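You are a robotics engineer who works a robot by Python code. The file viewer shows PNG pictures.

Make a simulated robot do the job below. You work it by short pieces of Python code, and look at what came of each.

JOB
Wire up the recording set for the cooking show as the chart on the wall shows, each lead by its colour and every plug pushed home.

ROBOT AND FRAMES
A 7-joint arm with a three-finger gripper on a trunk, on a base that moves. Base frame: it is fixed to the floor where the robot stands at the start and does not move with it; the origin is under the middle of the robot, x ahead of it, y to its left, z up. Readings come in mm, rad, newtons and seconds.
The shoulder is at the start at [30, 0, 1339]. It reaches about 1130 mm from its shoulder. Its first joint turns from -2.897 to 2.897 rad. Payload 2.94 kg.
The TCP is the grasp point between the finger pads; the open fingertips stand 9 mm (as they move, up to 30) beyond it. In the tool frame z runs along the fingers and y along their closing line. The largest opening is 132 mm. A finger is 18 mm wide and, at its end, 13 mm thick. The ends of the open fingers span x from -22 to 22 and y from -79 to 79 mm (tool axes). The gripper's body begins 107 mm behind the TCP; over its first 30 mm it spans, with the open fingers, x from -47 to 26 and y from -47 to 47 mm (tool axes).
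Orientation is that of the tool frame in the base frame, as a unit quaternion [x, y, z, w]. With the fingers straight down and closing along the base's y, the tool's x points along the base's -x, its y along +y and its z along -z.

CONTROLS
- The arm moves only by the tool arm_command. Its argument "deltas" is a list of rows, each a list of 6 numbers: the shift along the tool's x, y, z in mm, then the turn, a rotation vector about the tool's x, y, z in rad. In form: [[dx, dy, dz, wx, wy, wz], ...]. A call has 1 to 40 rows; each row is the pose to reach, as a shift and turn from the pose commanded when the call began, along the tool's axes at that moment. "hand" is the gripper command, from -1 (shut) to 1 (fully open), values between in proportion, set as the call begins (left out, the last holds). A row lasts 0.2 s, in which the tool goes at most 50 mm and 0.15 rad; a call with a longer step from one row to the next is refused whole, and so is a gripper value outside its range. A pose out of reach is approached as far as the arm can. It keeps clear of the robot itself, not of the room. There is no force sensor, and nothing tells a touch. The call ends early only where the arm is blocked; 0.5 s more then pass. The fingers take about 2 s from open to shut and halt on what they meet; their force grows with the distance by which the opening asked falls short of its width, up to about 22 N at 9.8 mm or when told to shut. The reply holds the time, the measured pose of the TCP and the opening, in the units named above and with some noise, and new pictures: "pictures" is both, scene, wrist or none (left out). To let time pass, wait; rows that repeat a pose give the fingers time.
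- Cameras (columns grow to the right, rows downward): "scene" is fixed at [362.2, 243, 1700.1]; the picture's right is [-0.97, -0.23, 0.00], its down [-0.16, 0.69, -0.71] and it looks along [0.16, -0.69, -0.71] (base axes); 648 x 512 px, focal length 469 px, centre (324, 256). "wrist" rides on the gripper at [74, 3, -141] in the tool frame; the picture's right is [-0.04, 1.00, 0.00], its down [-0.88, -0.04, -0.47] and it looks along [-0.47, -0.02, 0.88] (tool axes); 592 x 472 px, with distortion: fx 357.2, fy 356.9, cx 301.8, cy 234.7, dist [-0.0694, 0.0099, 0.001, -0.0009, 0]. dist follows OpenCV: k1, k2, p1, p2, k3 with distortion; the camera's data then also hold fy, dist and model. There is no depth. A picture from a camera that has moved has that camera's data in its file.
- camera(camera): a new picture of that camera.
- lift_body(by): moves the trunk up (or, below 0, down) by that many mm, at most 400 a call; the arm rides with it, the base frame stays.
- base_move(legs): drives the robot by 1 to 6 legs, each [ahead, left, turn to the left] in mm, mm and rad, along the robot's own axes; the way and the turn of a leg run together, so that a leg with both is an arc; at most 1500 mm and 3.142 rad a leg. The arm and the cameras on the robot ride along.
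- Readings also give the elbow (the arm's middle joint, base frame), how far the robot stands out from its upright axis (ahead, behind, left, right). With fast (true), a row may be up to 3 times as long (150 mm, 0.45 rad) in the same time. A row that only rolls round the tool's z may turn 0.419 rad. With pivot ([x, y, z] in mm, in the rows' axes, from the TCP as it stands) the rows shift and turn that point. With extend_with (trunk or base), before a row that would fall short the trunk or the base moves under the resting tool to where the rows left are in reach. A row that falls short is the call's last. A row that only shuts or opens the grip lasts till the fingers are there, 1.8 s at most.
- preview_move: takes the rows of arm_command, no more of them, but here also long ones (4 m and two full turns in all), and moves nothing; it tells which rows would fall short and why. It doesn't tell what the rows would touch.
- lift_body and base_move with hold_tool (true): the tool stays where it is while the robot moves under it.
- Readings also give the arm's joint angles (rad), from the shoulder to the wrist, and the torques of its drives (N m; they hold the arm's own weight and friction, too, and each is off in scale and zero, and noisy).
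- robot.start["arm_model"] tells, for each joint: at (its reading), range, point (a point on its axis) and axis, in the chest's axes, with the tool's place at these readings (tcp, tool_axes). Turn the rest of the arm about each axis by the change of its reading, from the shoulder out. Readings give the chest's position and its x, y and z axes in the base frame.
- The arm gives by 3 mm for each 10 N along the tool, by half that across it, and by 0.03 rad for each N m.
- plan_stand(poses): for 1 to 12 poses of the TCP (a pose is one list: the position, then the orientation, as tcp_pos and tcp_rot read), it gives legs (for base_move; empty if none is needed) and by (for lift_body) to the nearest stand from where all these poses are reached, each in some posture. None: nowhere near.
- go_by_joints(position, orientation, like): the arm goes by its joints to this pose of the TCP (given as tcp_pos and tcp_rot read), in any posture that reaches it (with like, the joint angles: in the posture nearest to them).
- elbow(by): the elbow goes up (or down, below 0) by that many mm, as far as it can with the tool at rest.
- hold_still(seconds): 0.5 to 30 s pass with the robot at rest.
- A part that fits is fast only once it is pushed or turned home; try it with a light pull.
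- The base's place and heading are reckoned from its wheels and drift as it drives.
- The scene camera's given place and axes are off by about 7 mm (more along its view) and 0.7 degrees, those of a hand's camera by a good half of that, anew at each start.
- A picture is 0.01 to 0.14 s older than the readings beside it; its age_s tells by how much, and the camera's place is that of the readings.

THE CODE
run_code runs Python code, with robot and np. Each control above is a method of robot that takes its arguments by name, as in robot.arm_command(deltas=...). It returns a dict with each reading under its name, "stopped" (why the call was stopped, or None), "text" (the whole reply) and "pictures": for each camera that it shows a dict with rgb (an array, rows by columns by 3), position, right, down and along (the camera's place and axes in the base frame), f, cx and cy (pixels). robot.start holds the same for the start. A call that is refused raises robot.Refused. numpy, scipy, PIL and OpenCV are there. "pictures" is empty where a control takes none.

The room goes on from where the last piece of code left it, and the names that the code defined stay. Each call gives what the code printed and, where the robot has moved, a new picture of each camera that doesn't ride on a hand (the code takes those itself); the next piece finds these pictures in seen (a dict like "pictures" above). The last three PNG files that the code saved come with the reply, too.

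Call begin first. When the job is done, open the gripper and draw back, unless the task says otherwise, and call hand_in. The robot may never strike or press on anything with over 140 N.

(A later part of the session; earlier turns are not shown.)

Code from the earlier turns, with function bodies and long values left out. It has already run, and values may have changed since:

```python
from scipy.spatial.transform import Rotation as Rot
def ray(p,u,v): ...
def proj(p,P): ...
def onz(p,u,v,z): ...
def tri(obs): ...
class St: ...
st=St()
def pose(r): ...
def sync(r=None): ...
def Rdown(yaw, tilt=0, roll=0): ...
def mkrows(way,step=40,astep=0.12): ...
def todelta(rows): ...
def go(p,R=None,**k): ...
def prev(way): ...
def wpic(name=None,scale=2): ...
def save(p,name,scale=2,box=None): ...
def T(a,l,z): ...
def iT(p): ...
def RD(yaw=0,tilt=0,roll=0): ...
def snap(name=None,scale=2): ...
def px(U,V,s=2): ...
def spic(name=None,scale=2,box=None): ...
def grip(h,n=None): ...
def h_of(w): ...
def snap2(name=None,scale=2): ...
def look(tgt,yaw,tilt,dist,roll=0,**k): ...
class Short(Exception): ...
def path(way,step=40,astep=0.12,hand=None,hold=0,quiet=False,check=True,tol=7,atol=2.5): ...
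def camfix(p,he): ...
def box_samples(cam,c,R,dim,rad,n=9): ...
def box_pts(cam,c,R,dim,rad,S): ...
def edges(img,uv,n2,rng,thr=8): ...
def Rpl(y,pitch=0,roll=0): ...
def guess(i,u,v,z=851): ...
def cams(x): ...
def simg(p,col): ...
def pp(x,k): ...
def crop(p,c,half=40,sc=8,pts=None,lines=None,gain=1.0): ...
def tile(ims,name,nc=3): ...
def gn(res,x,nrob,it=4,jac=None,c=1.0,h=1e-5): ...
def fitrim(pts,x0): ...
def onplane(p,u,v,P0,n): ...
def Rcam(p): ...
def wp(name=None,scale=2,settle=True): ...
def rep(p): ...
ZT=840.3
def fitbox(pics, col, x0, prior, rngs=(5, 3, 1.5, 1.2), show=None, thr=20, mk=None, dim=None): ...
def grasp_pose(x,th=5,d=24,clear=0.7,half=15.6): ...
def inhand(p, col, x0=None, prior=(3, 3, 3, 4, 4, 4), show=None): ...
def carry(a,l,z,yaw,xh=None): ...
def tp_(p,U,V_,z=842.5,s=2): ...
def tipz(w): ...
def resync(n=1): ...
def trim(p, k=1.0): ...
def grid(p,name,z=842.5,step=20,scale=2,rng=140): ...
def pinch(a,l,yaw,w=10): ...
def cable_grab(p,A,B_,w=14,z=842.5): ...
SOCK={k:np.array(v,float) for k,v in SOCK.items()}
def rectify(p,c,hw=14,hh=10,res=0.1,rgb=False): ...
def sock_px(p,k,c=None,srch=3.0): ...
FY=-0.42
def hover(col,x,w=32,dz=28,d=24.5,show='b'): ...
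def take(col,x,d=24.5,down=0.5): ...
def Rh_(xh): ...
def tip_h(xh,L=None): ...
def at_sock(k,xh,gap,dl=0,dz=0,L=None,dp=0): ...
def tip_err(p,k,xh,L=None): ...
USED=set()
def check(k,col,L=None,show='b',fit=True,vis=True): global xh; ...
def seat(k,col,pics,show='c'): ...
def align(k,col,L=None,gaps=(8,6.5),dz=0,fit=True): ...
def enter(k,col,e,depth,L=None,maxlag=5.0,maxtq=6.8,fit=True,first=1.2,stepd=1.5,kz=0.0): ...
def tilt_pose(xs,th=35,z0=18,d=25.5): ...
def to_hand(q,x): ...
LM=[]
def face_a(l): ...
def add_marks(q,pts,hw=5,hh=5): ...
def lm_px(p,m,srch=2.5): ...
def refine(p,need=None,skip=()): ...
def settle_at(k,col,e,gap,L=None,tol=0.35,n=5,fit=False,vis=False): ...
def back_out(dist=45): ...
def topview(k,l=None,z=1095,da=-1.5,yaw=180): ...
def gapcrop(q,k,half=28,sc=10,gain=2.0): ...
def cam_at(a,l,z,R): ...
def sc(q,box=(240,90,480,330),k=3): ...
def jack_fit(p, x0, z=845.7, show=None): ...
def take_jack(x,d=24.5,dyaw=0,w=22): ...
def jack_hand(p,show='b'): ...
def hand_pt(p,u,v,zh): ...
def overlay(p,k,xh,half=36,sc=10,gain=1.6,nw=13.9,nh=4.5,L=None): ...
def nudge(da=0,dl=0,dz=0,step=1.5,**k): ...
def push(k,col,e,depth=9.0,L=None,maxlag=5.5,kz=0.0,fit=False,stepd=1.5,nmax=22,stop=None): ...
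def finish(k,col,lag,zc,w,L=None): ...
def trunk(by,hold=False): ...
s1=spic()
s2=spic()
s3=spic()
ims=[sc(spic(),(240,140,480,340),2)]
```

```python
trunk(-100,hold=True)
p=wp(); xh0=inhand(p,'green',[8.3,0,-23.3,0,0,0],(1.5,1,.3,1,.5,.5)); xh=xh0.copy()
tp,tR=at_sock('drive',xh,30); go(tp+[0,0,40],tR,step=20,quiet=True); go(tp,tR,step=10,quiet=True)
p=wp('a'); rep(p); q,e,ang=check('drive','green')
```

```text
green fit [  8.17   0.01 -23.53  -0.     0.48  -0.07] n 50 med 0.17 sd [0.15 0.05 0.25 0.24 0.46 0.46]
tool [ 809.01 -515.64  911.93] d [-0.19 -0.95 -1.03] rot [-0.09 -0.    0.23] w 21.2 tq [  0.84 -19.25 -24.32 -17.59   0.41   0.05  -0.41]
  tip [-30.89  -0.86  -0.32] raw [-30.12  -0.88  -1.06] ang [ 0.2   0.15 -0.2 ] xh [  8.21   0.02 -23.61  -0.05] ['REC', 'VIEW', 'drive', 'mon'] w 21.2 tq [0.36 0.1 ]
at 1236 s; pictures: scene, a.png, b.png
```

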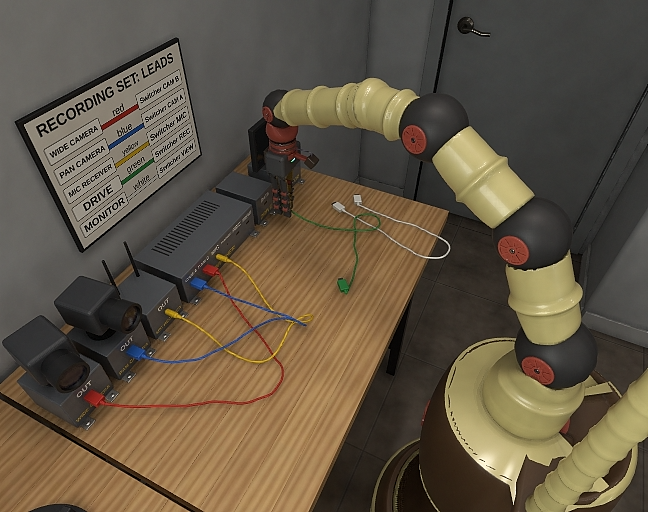

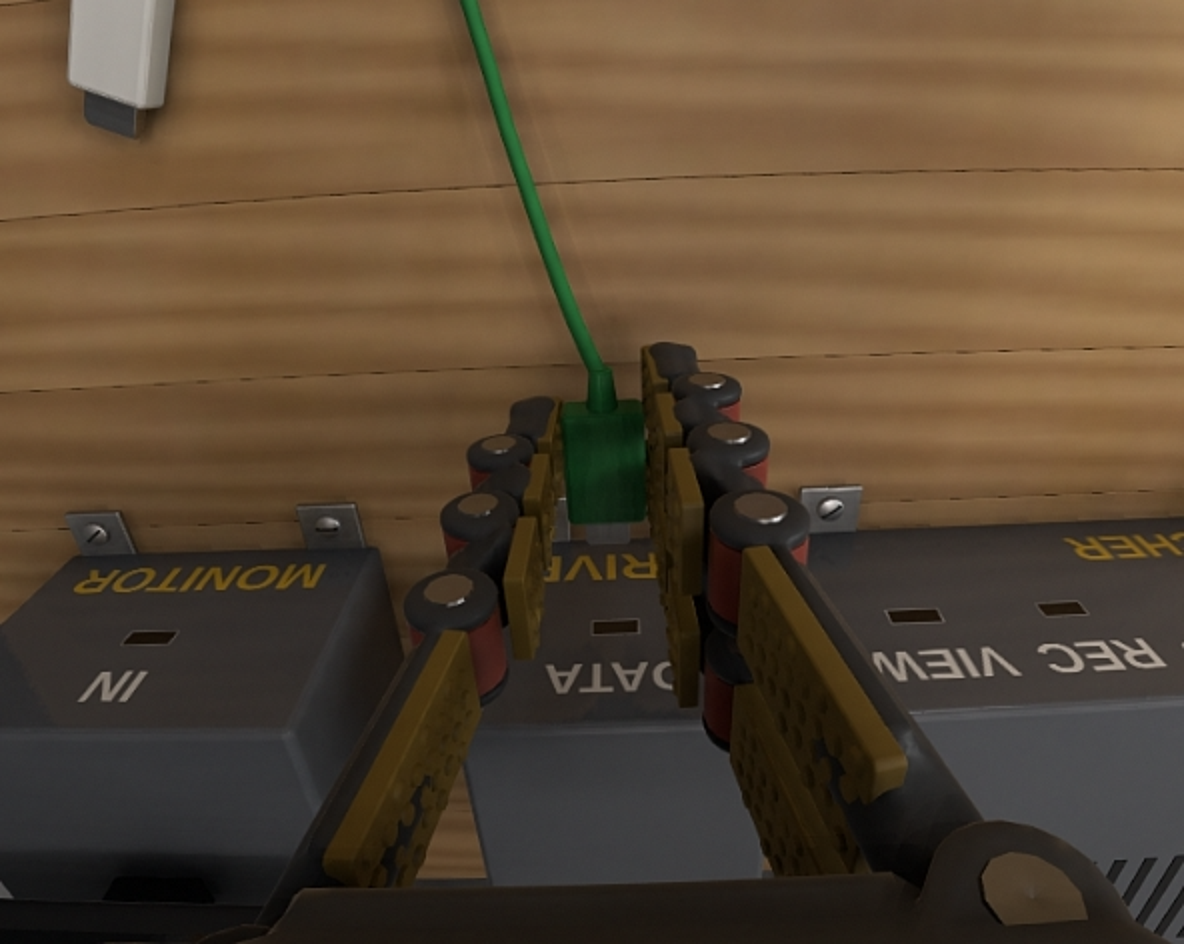

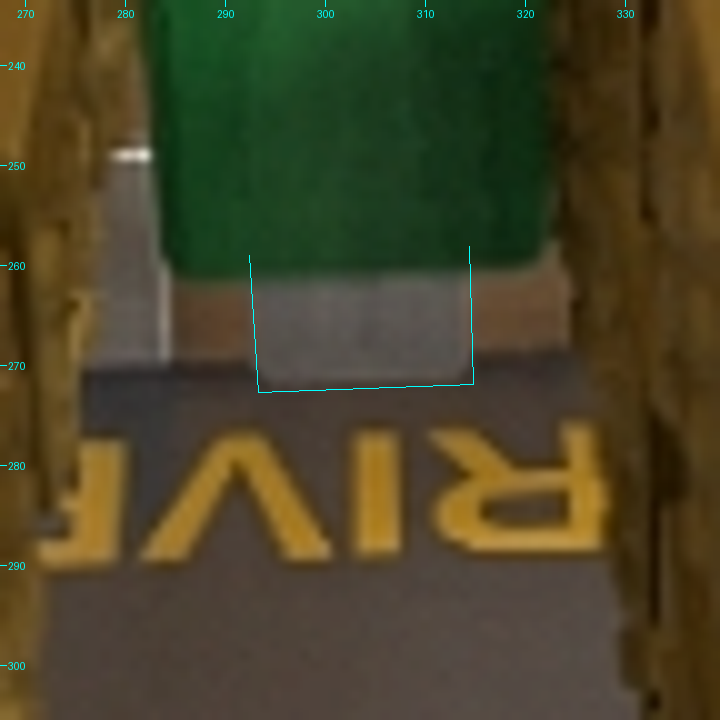

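```python
qq,sn=refine(p,skip=USED|{'mon'})
for k in ['REC','VIEW','drive','mon']:
    o=sock_px(qq,k); print(k,o[0]-proj(qq,T(*SOCK[k])),o[1], iT(onplane(qq,*o[0],T(*SOCK[k]),Rpl(FY).apply([1,0,0]))))
add_marks(qq,[(592,679),(113,686),(985,663),(1105,656),(200,578)]); print([np.round(m[0],1) for m in LM[5:]])
xh0=np.array([8.15,0.01,-23.35,-0.03,0.2,0]); xh=xh0.copy()
q,e,ang=align('drive','green')
```

```text
REC [0. 0.] 0.9606529 [ 873.43 -379.04  889.51]
VIEW [-0.04  0.23] 0.95129716 [ 873.02 -425.09  889.68]
drive [-0.   -0.11] 0.9206029 [ 872.36 -515.13  889.38]
mon [ 1.46 -0.35] 0.9521503 [ 871.3  -660.03  889.17]
[array([ 872.3, -521.7,  910.6]), array([ 871.3, -659.5,  909.9]), array([ 873.1, -412.9,  910.6]), array([ 873.4, -378. ,  910.5]), array([ 871.3, -658.7,  858.8])]
  tip [-9.77 -0.1  -1.3 ] raw [-9.27 -0.09 -0.44] ang [ 0.1   0.08 -0.08] xh [  8.15  -0.01 -23.46  -0.11] ['REC', 'VIEW', 'drive', 'mon', 'm5', 'm6', 'm7', 'm8', 'm9'] w 21.2 tq [0.44 0.1 ]
  tip [-8.43 -0.44  0.17] raw [-7.06 -0.93  0.78] ang [ 0.08  0.07 -0.08] xh [  8.12   0.01 -23.39  -0.18] ['REC', 'VIEW', 'drive', 'mon', 'm5', 'm6', 'm7', 'm8', 'm9'] w 21.2 tq [0.51 0.17]
  tip [-5.97  0.37 -0.82] raw [-5.53  0.73  0.16] ang [0.01 0.07 0.03] xh [  8.18   0.02 -23.4   -0.25] ['REC', 'VIEW', 'drive', 'mon', 'm5', 'm6', 'm7', 'm8', 'm9'] w 21.2 tq [0.35 0.15]
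at 1240 s; pictures: scene, b.png
```

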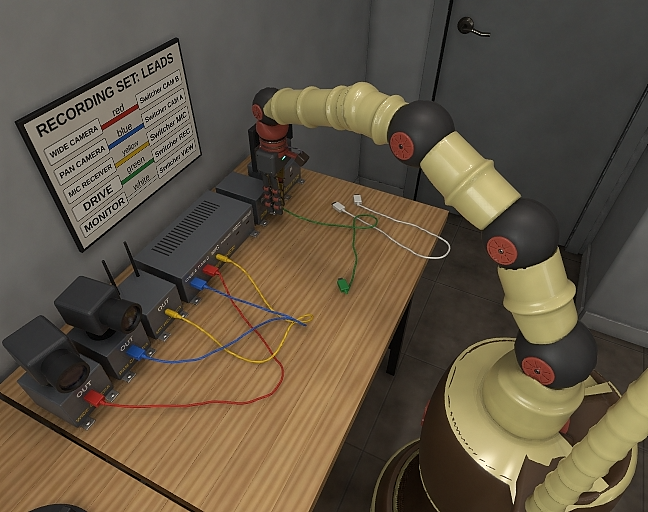

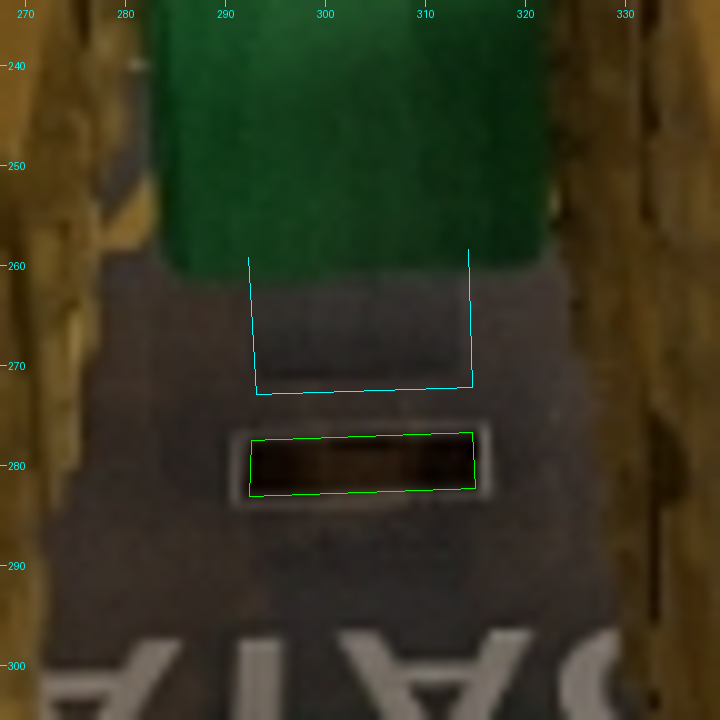

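```python
SOCK['mon']=np.array([871.2,-660.1,889.4])
q,e,ang=check('drive','green',fit=False)
q,e=settle_at('drive','green',e,2.5)
q,e,lag,zc=push('drive','green',e)
```

```text
tip [-6.02  0.39 -0.87] raw [-5.53  0.73  0.06] ang [-0.    0.06  0.03] xh [  8.18   0.02 -23.4   -0.25] ['REC', 'VIEW', 'drive', 'mon', 'm5', 'm6', 'm7', 'm8', 'm9'] w 21.2 tq [0.52 0.16]
  tip [-2.68 -0.07  0.04] raw [-2.8   0.   -0.13] ang [-0.02  0.03  0.  ] xh [  8.18   0.02 -23.4   -0.25] ['REC', 'VIEW', 'mon', 'm5', 'm6', 'm7', 'm8', 'm9'] w 21.2 tq [0.44 0.25]
  tip [-1.08  0.27 -0.08] raw [-0.64 -0.85  0.89] ang [-0.02  0.11 -0.01] xh [  8.18   0.02 -23.4   -0.25] ['REC', 'VIEW', 'mon', 'm5', 'm6', 'm7', 'm8', 'm9'] w 21.2 tq [0.48 0.03]
    lag -0.1
  tip [-0.21  0.18  0.05] raw [-0.07 -0.38  1.05] ang [-0.04  0.12  0.02] xh [  8.18   0.02 -23.4   -0.25] ['REC', 'VIEW', 'mon', 'm5', 'm6', 'm7', 'm8', 'm9'] w 21.2 tq [ 0.38 -0.05]
    lag 0.53
  tip [1.18 0.3  0.02] raw [0.51 1.   0.44] ang [-0.01  0.2   0.05] xh [  8.18   0.02 -23.4   -0.25] ['REC', 'VIEW', 'mon', 'm5', 'm6', 'm7', 'm8', 'm9'] w 21.2 tq [ 0.64 -0.82]
    lag 0.65
  tip [ 2.31 -0.04 -0.01] raw [2.54 0.58 0.77] ang [0.07 0.37 0.08] xh [  8.18   0.02 -23.4   -0.25] ['REC', 'VIEW', 'mon', 'm5', 'm6', 'm7', 'm8', 'm9'] w 21.2 tq [ 0.68 -1.7 ]
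    lag 1.02
  tip [ 3.02 -0.12  0.05] raw [ 2.8  -0.06  1.63] ang [0.06 0.46 0.05] xh [  8.18   0.02 -23.4   -0.25] ['REC', 'VIEW', 'mon', 'm5', 'm6', 'm7', 'm8', 'm9'] w 21.2 tq [ 0.72 -2.66]
    lag 1.8
  tip [ 3.78 -0.14  0.37] raw [ 4.39 -0.36  2.13] ang [0.07 0.41 0.03] xh [  8.18   0.02 -23.4   -0.25] ['REC', 'VIEW', 'mon', 'm5', 'm6', 'm7', 'm9'] w 21.2 tq [ 0.89 -3.25]
    lag 2.54
  tip [ 4.43 -0.03  0.03] raw [ 4.5  -0.09  0.81] ang [-0.04  0.62  0.03] xh [  8.18   0.02 -23.4   -0.25] ['REC', 'VIEW', 'mon', 'm5', 'm6', 'm7', 'm8', 'm9'] w 21.2 tq [ 1.25 -4.  ]
    lag 3.4
  tip [ 7.46 -0.04  0.04] raw [8.58 0.75 0.39] ang [-0.01  0.53  0.02] xh [  8.18   0.02 -23.4   -0.25] ['REC', 'VIEW', 'mon', 'm5', 'm6', 'm7', 'm8', 'm9'] w 21.2 tq [ 0.99 -3.35]
    lag 1.86
  tip [ 7.63 -0.02  0.05] raw [8.74 0.68 0.37] ang [-0.02  0.59  0.03] xh [  8.18   0.02 -23.4   -0.25] ['REC', 'VIEW', 'mon', 'm5', 'm6', 'm7', 'm8', 'm9'] w 21.2 tq [ 1.06 -3.65]
    lag 3.19
  tip [ 9.   -0.05  0.02] raw [ 9.56 -0.82 -0.71] ang [-0.01  0.73  0.05] xh [  8.18   0.02 -23.4   -0.25] ['REC', 'VIEW', 'mon', 'm5', 'm6', 'm7', 'm8', 'm9'] w 21.2 tq [ 1.13 -3.89]
    lag 3.32
  tip [ 9.02 -0.06 -0.01] raw [8.56 0.49 0.89] ang [-0.04  0.79  0.11] xh [  8.18   0.02 -23.4   -0.25] ['REC', 'VIEW', 'mon', 'm5', 'm6', 'm7', 'm8', 'm9'] w 21.2 tq [ 1.42 -6.22]
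    lag 4.8
bottomed
at 1254 s; pictures: scene, b.png
```

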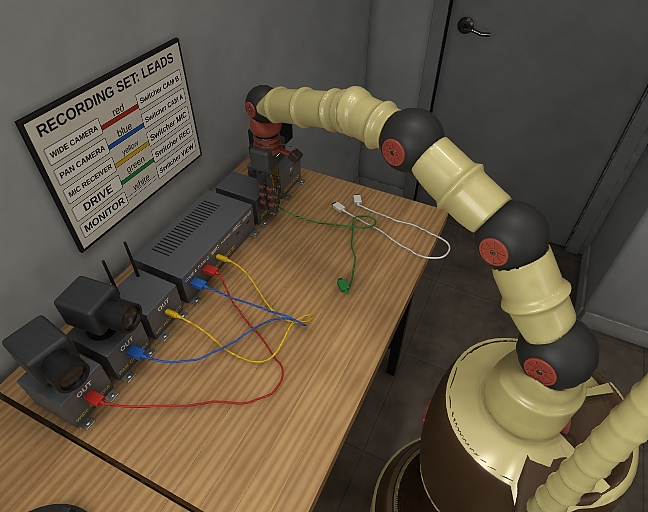

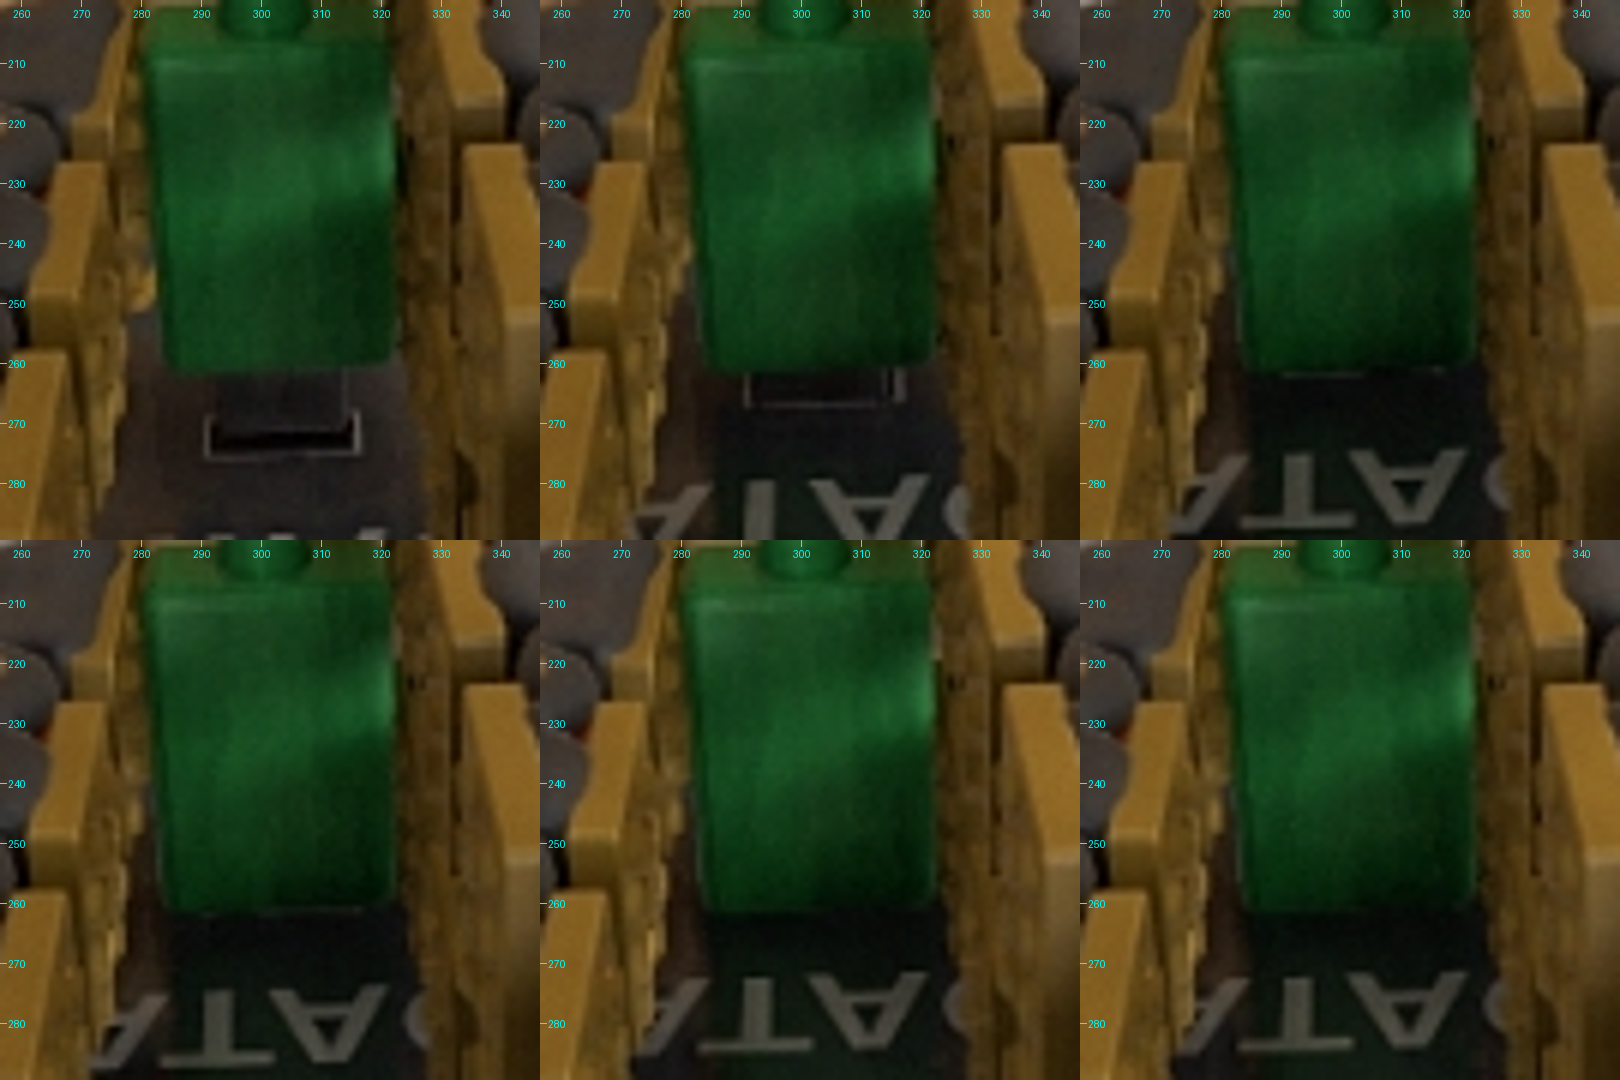

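```python
e=finish('drive','green',lag,zc,29)
p=wp(); seat('drive','green',[p])
go(st.p+T(-30,0,60),step=15,quiet=True)
go(T(650,-450,1060),RD(0),step=30,hand=h_of(16)); p=wp(); grid(p,'a',z=843,rng=220)
```

```text
tip [ 9.06 -0.04 -0.01] raw [ 8.21 -0.38  0.37] ang [-0.08  0.24 -0.04] xh [  8.18   0.02 -23.4   -0.25] ['REC', 'VIEW', 'mon', 'm5', 'm6', 'm7', 'm8', 'm9'] w 21.2 tq [ 0.96 -1.  ]
  tip [9.06 0.02 0.06] raw [8.99 0.53 1.21] ang [-0.11  0.04 -0.09] xh [  8.18   0.02 -23.4   -0.25] ['REC', 'VIEW', 'mon', 'm5', 'm6', 'm7', 'm8', 'm9'] w 21.2 tq [0.7  0.61]
width 29.3 None
green fit [ 857.14 -514.8   889.56   -0.18   -0.05   -0.02] n 40 med 0.16 sd [0.1  0.06 0.15 0.34 0.49 0.49]
drive gap body to face -0.37
at [ 648.37 -449.77 1058.9 ] err [-1.63  0.23 -1.1 ] rot [-0.44  0.17  0.22] w 16.4 q [ 0.35  0.01  0.46  1.41 -0.01  1.26 -0.35]
at 1265 s; pictures: scene, c.png, a.png
```

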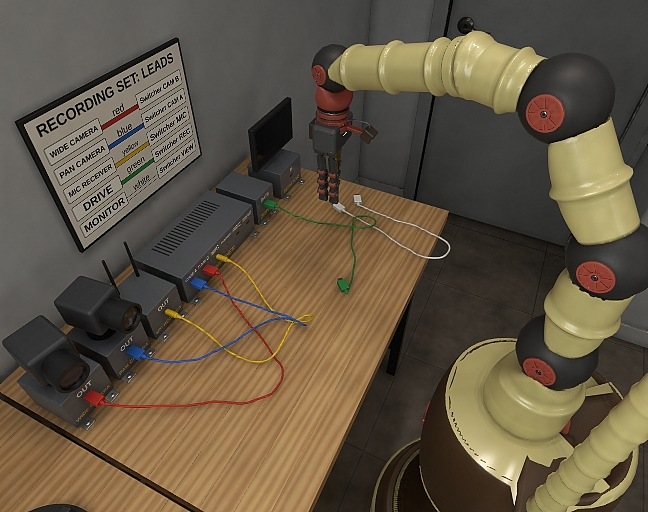

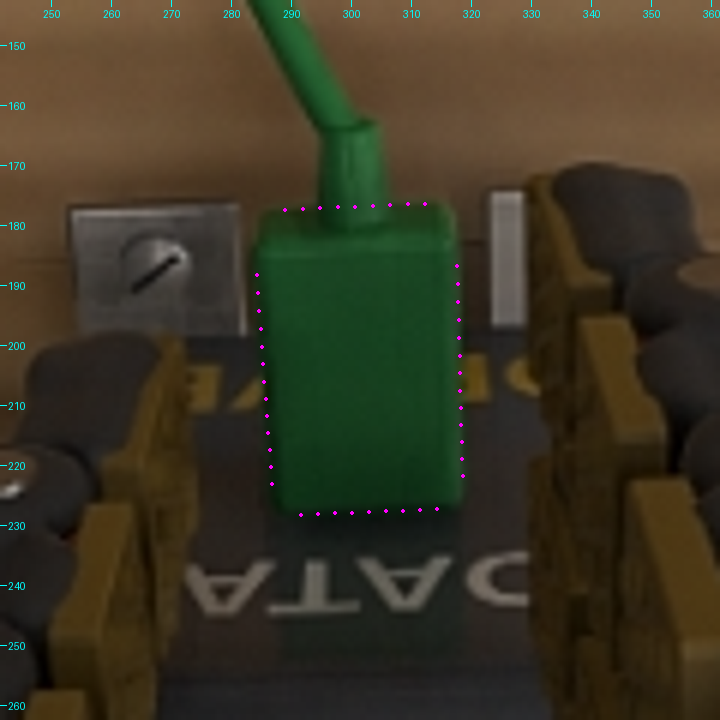

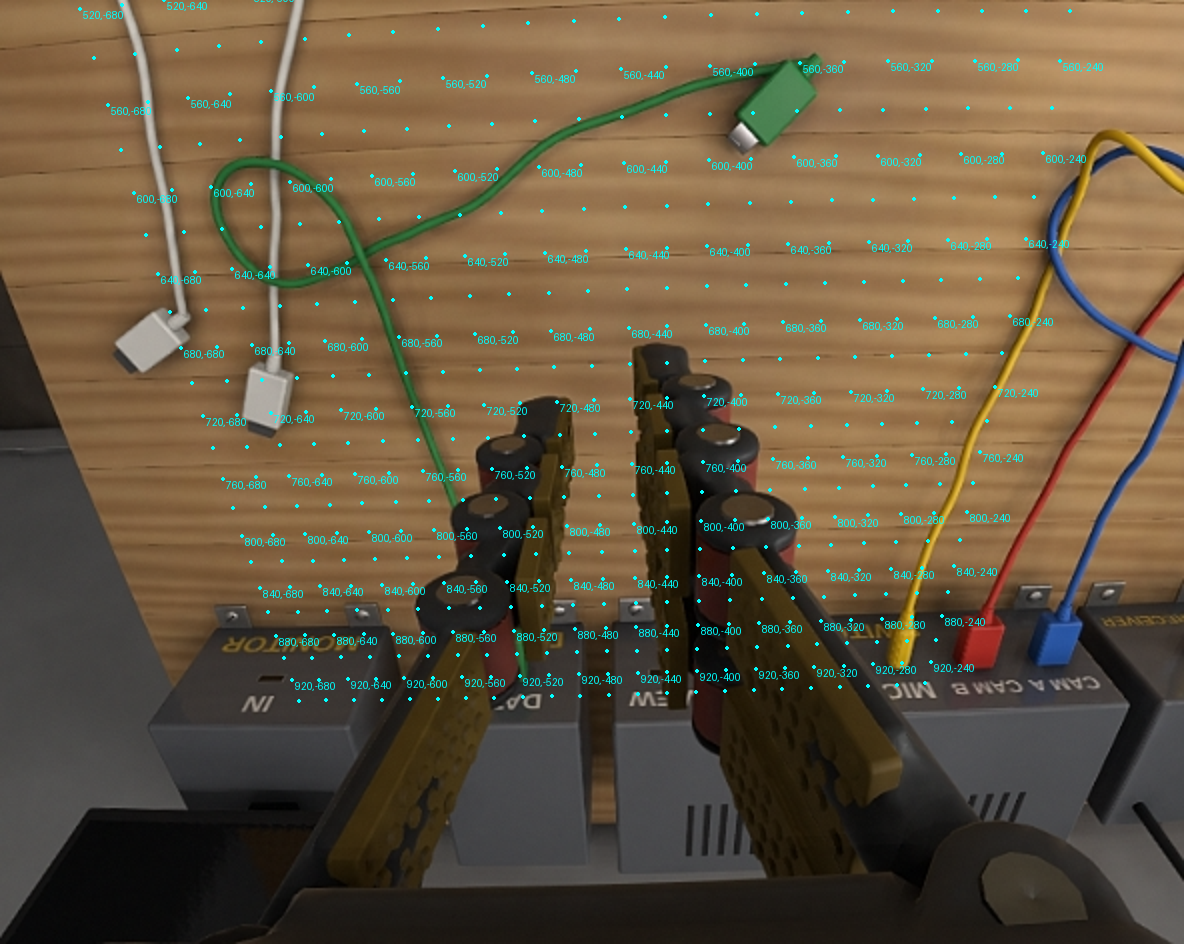

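```python
cm,yw,q=cable_grab(p,(690,88),(620,113),w=16)
```

```text
cable [ 573.75 -424.8   842.5 ] 106.25244930381278
tool [ 573.7  -426.26  886.92] d [-0.06 -1.46 -1.08] rot [-0.37  0.29  0.23] w 16.1 tq [  1.06  -8.87 -19.51 -15.29   0.43   0.32  -0.55]
at 1271 s; pictures: scene, b.png
```

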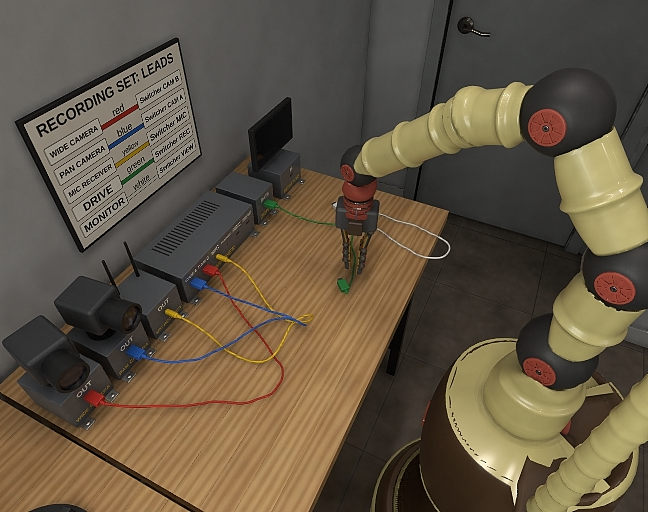

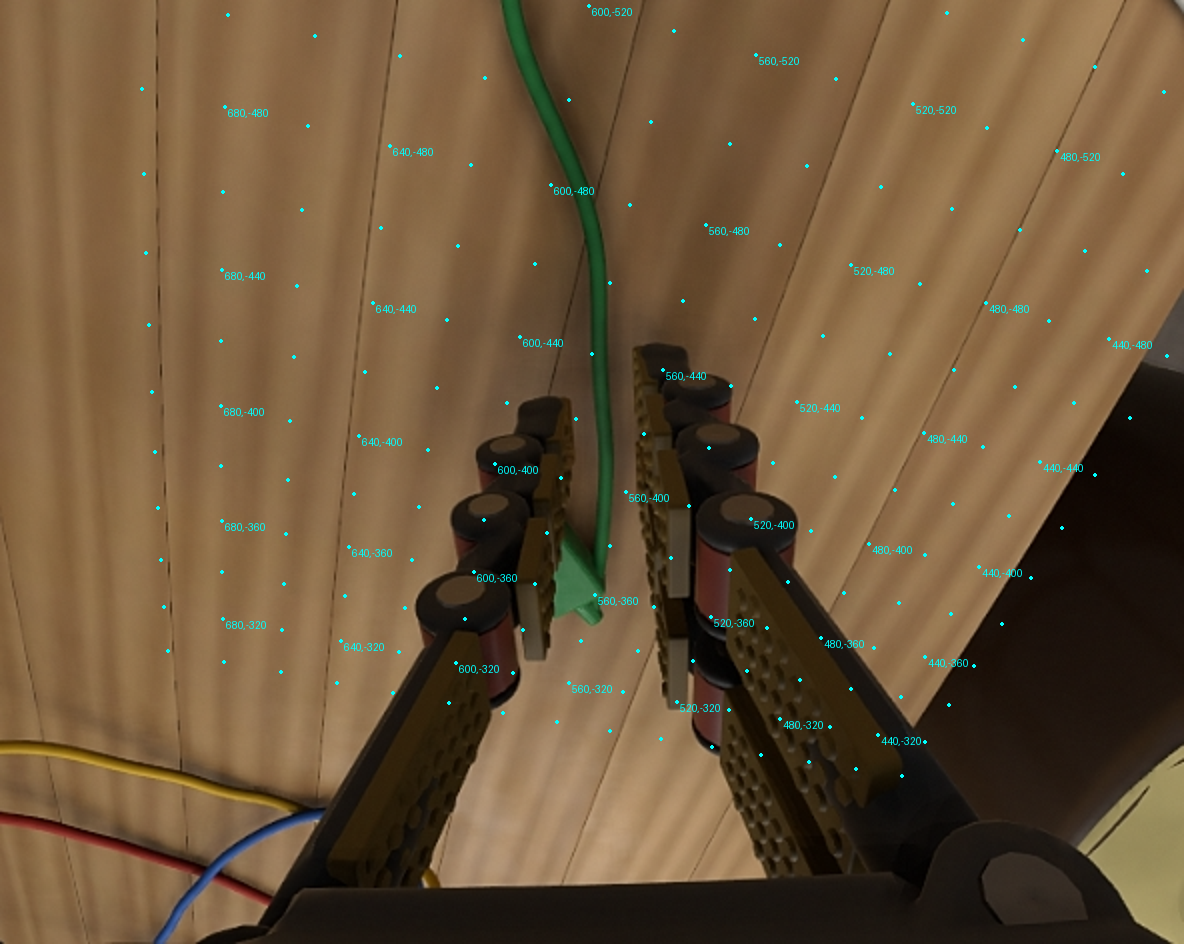

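```python
p=pinch(577.3,-440,105,w=16)
path([(T(535,-455,874),RD(85)),(T(502,-490,872),RD(70))],step=6,quiet=True)
s1=spic()
go(T(502,-490,868.5),quiet=True); grip(h_of(18)); go(st.p+[0,0,60],step=10,quiet=True)
go(T(545,-410,990),RD(65),step=20,hand=h_of(32)); p=wp(); grid(p,'a',z=846)
```

```text
tool [ 576.16 -440.31  881.75] d [-1.14 -0.31 -0.4 ] rot [0.02 0.09 0.34] w 3.9 tq [  1.07  -9.   -19.47 -15.77   0.44  -0.07  -0.54]
width 17.3 None
at [ 542.44 -410.75  990.2 ] err [-2.56 -0.75  0.2 ] rot [0.1  0.05 0.42] w 32.0 q [ 0.35 -0.24  0.56  1.77  0.    1.05 -1.49]
at 1286 s; pictures: scene, a.png
```

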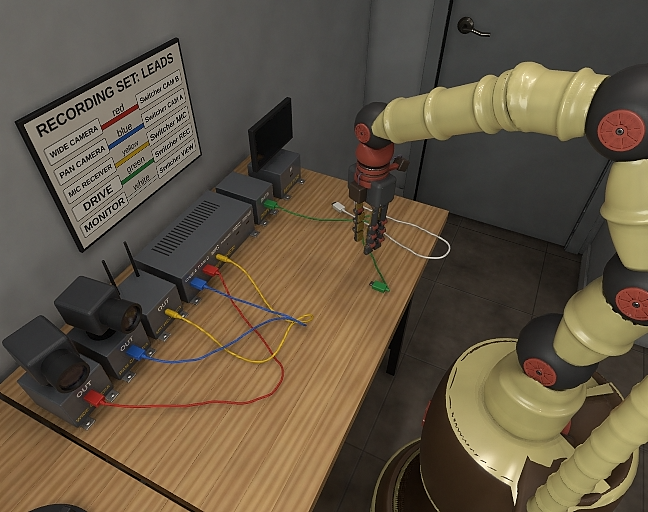

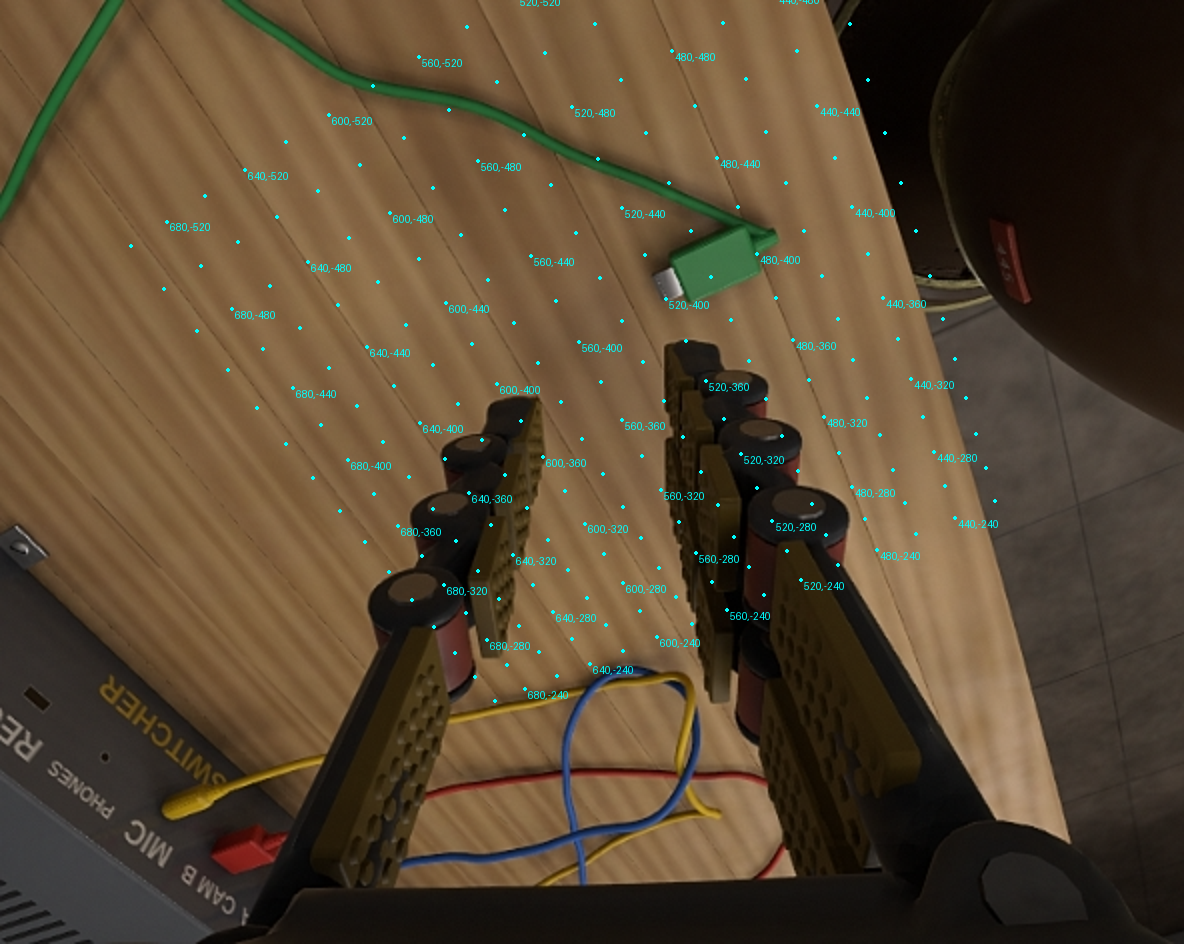

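```python
x=fitbox([p],'green',[498,-405,846,-3,0,0],[8,8,.2,10,1,1],rngs=(7,5,3,1.5,1.2))
x,p=hover('green',x,w=27,d=1.0,dz=22)
print(tp_(p,600,300,846))
```

```text
green fit [ 496.58 -403.98  845.94   -2.14   -0.32    1.9 ] n 33 med 0.32 sd [0.11 0.1  0.2  0.62 0.91 0.91]
tool [ 510.81 -404.34  891.28] d [-0.36  0.19 -0.72] rot [ 0.18 -0.07  0.27] w 26.9 tq [  0.86  -5.6  -18.08 -15.14   0.53   0.26  -0.45]
green fit [ 496.62 -405.18  845.96   -2.38   -0.11    2.83] n 46 med 0.1 sd [0.1  0.04 0.19 0.28 0.97 0.53]
[ 481.76 -402.75  846.  ]
at 1290 s; pictures: scene, a.png, b.png
```

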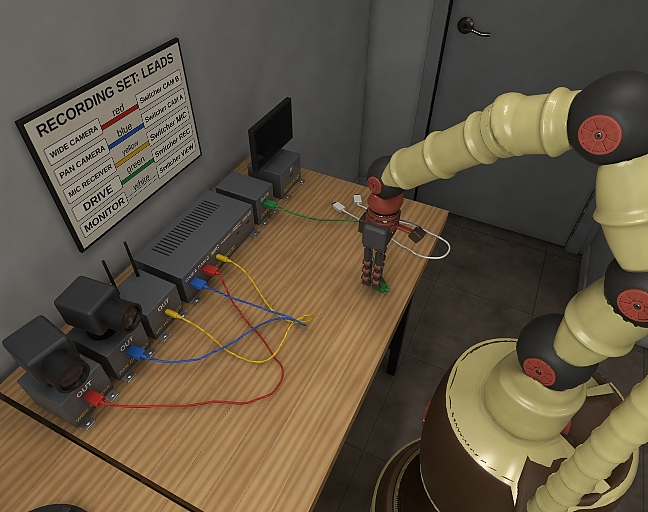

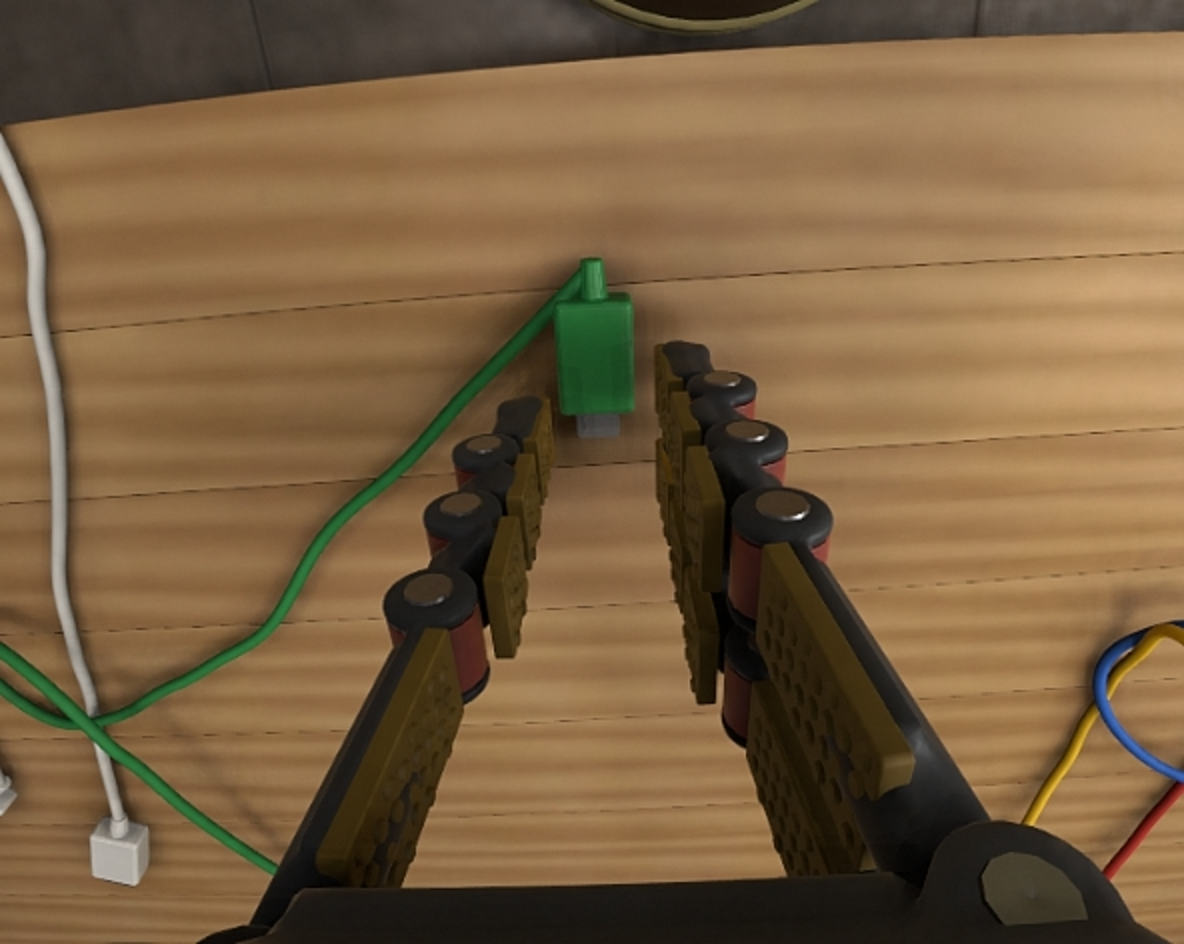

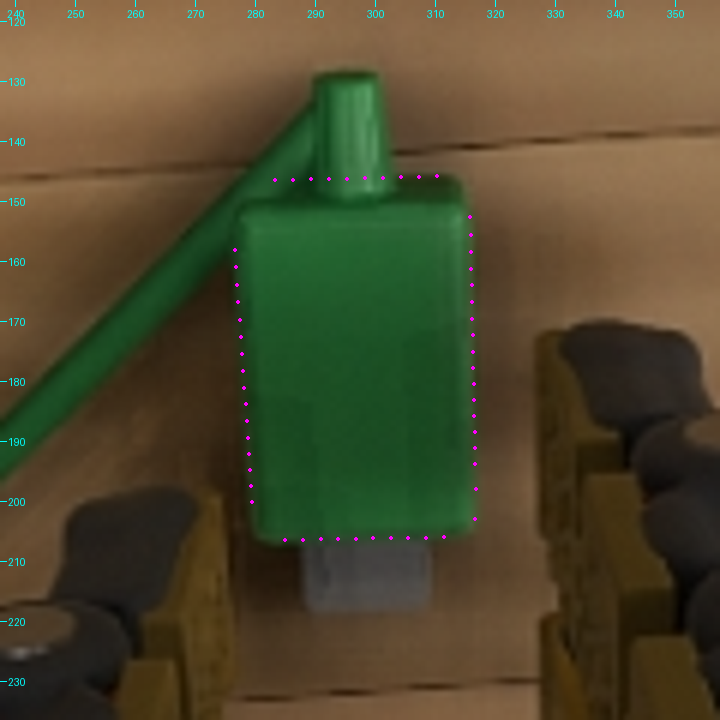

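```python
gp,gR=grasp_pose(x,th=0,d=1.5,clear=0); gp[2]=ZT+tipz(21)+0.3
go(gp+[0,0,8]+Rpl(x[3]).apply([0,0.8,0]),gR,step=6,quiet=True); p=wp(); im0=crop(p,(302,200),70,4)
go(gp+[0,0,0.6]+Rpl(x[3]).apply([0,0.8,0]),gR,step=3,quiet=True)
go(gp,hand=-1,hold=9,quiet=True); p=wp(); rep(p); im1=crop(p,(302,200),70,4)
piv=T(*x[:3])+Rpl(x[3]).apply([-26,0,0]); off=gp-piv
way=[(gp+[0,0,3],gR)]
for d_ in range(10,111,10):
    Rz=Rot.from_euler('z',d_,degrees=True); way.append((piv+Rz.apply(off)+[0,0,3],Rz*gR))
path(way,step=8,astep=0.09,quiet=True)
go(st.p-[0,0,3],step=1.5,quiet=True); p=wp(); rep(p); im2=crop(p,(302,200),70,4)
grip(h_of(32)); go(st.p+[0,0,30],step=8,quiet=True); p=wp('a'); tile([im0,im1,im2],'b')
xg=np.r_[iT(piv+Rpl(x[3]+110).apply([26,0,0])),x[3]+110,0,0]
x=fitbox([p],'green',xg,[8,8,.2,10,1,1],rngs=(7,5,3,1.5,1.2))
```

```text
tool [ 510.34 -404.98  871.24] d [-0.36  0.78  1.58] rot [ 0.12  0.04 -0.01] w 21.3 tq [  0.43  -6.92 -18.06 -14.07   0.3    0.14  -0.49]
tool [ 457.81 -365.86  871.21] d [-0.69  0.03  1.55] rot [-0.3  -0.07 -0.33] w 20.6 tq [  0.39  -3.8  -16.87 -13.12   0.48   0.15  -0.42]
width 31.9 None
green fit [ 462.54 -378.03  846.1   107.76    0.08   -0.31] n 44 med 0.21 sd [0.08 0.1  0.19 0.31 0.99 0.92]
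at 1304 s; pictures: scene, a.png, b.png
```

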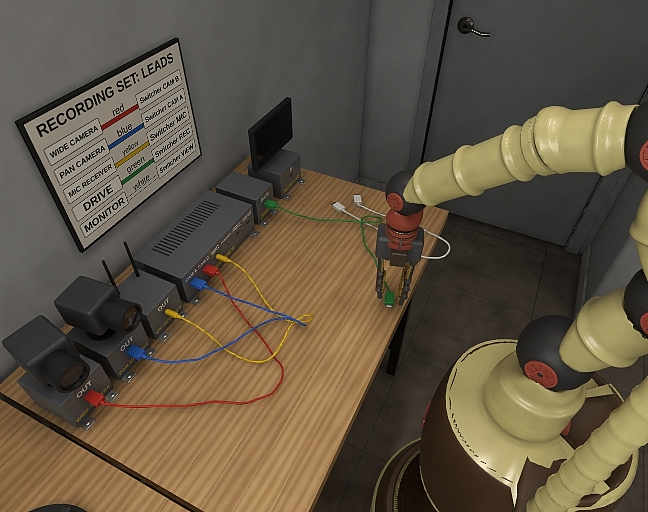

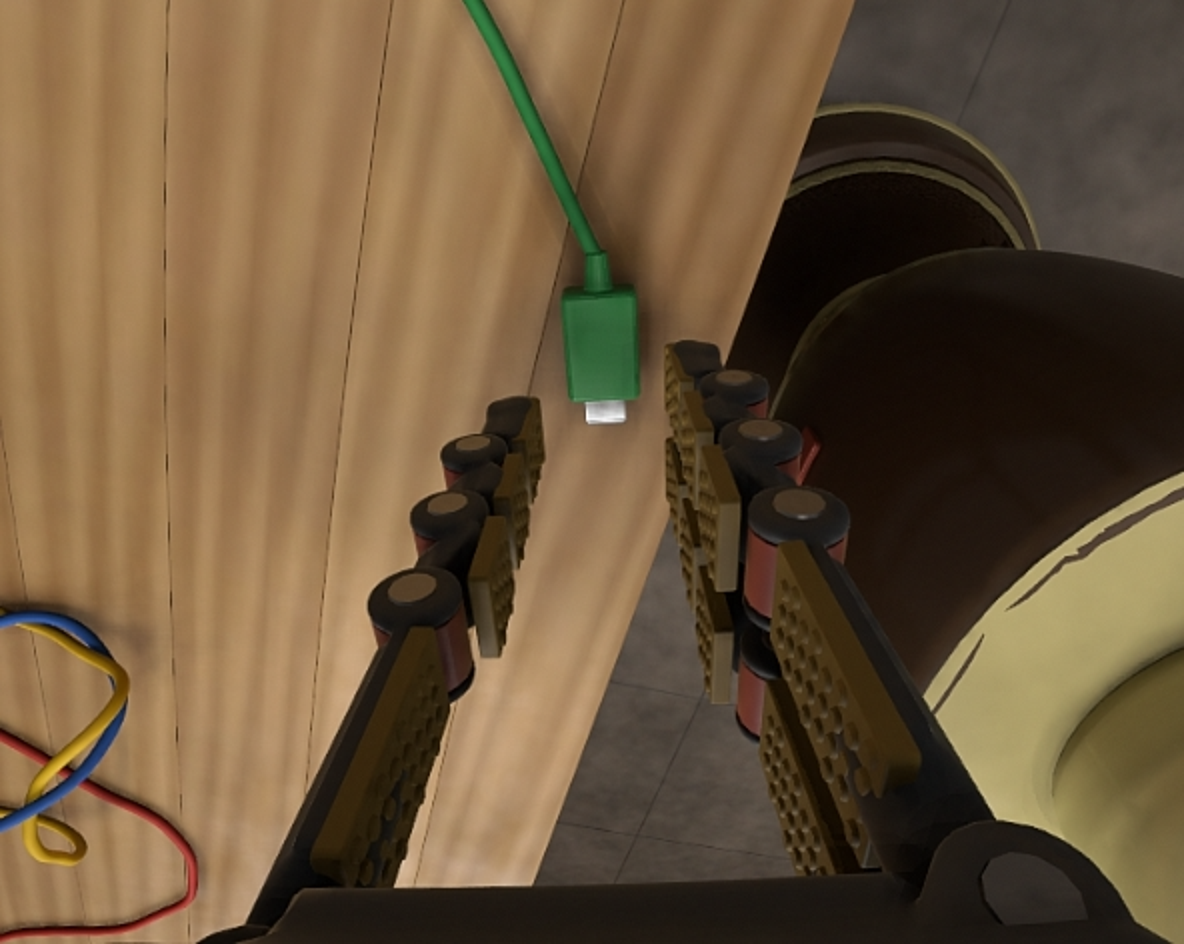

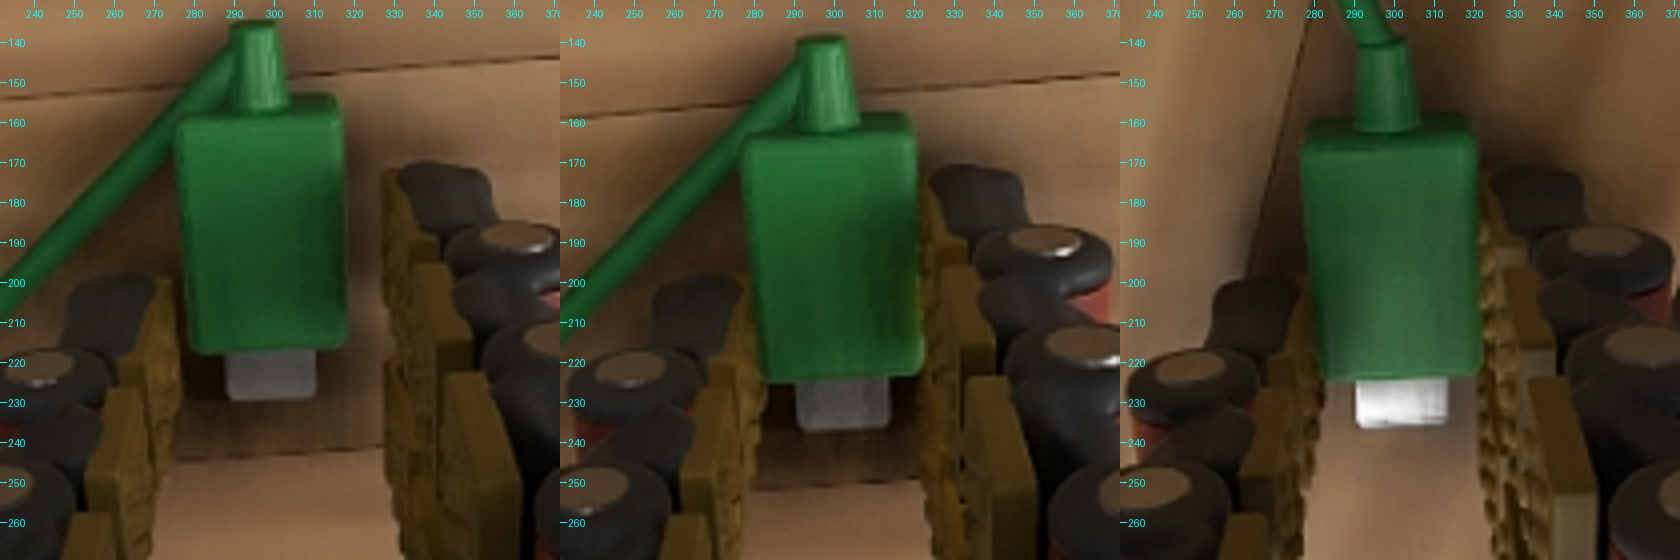

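```python
gp,gR=grasp_pose(x,th=0,d=24.3,clear=0); go(gp+[0,0,28],gR,step=8,quiet=True); p=wp(); trim(p,0.6)
x=fitbox([p],'green',x,[8,8,.2,10,1,1],rngs=(5,3,1.5,1.2))
p1,p2=take('green',x,d=24.3)
xh0=inhand(p2,'green',[8.9,0,-23.3,0,0,0],(3,3,.4,4,1,1),show='b'); xh=xh0.copy()
```

```text
green fit [ 462.68 -379.44  846.28  107.83   -0.33   -0.12] n 43 med 0.23 sd [0.08 0.12 0.19 0.32 0.92 0.86]
green fit [ 462.64 -379.3   846.42  107.9    -0.5     0.02] n 48 med 0.14 sd [0.07 0.12 0.19 0.27 0.83 0.75]
tool [ 465.07 -387.27  869.23] d [0.25 0.54 0.38] rot [-0.02 -0.14 -0.13] w 21.0 tq [  1.38  -4.26 -16.73 -12.93   0.41  -0.12  -0.52]
tool [ 463.8  -387.93  892.1 ] d [-1.03 -0.12 -1.75] rot [-0.06 -0.08 -0.12] w 21.0 tq [  1.25  -3.6  -17.02 -14.25   0.48   0.01  -0.42]
green fit [  8.33  -0.08 -23.09   0.15   0.75   0.1 ] n 52 med 0.14 sd [0.17 0.06 0.3  0.25 0.75 0.7 ]
at 1314 s; pictures: scene, a.png, b.png
```

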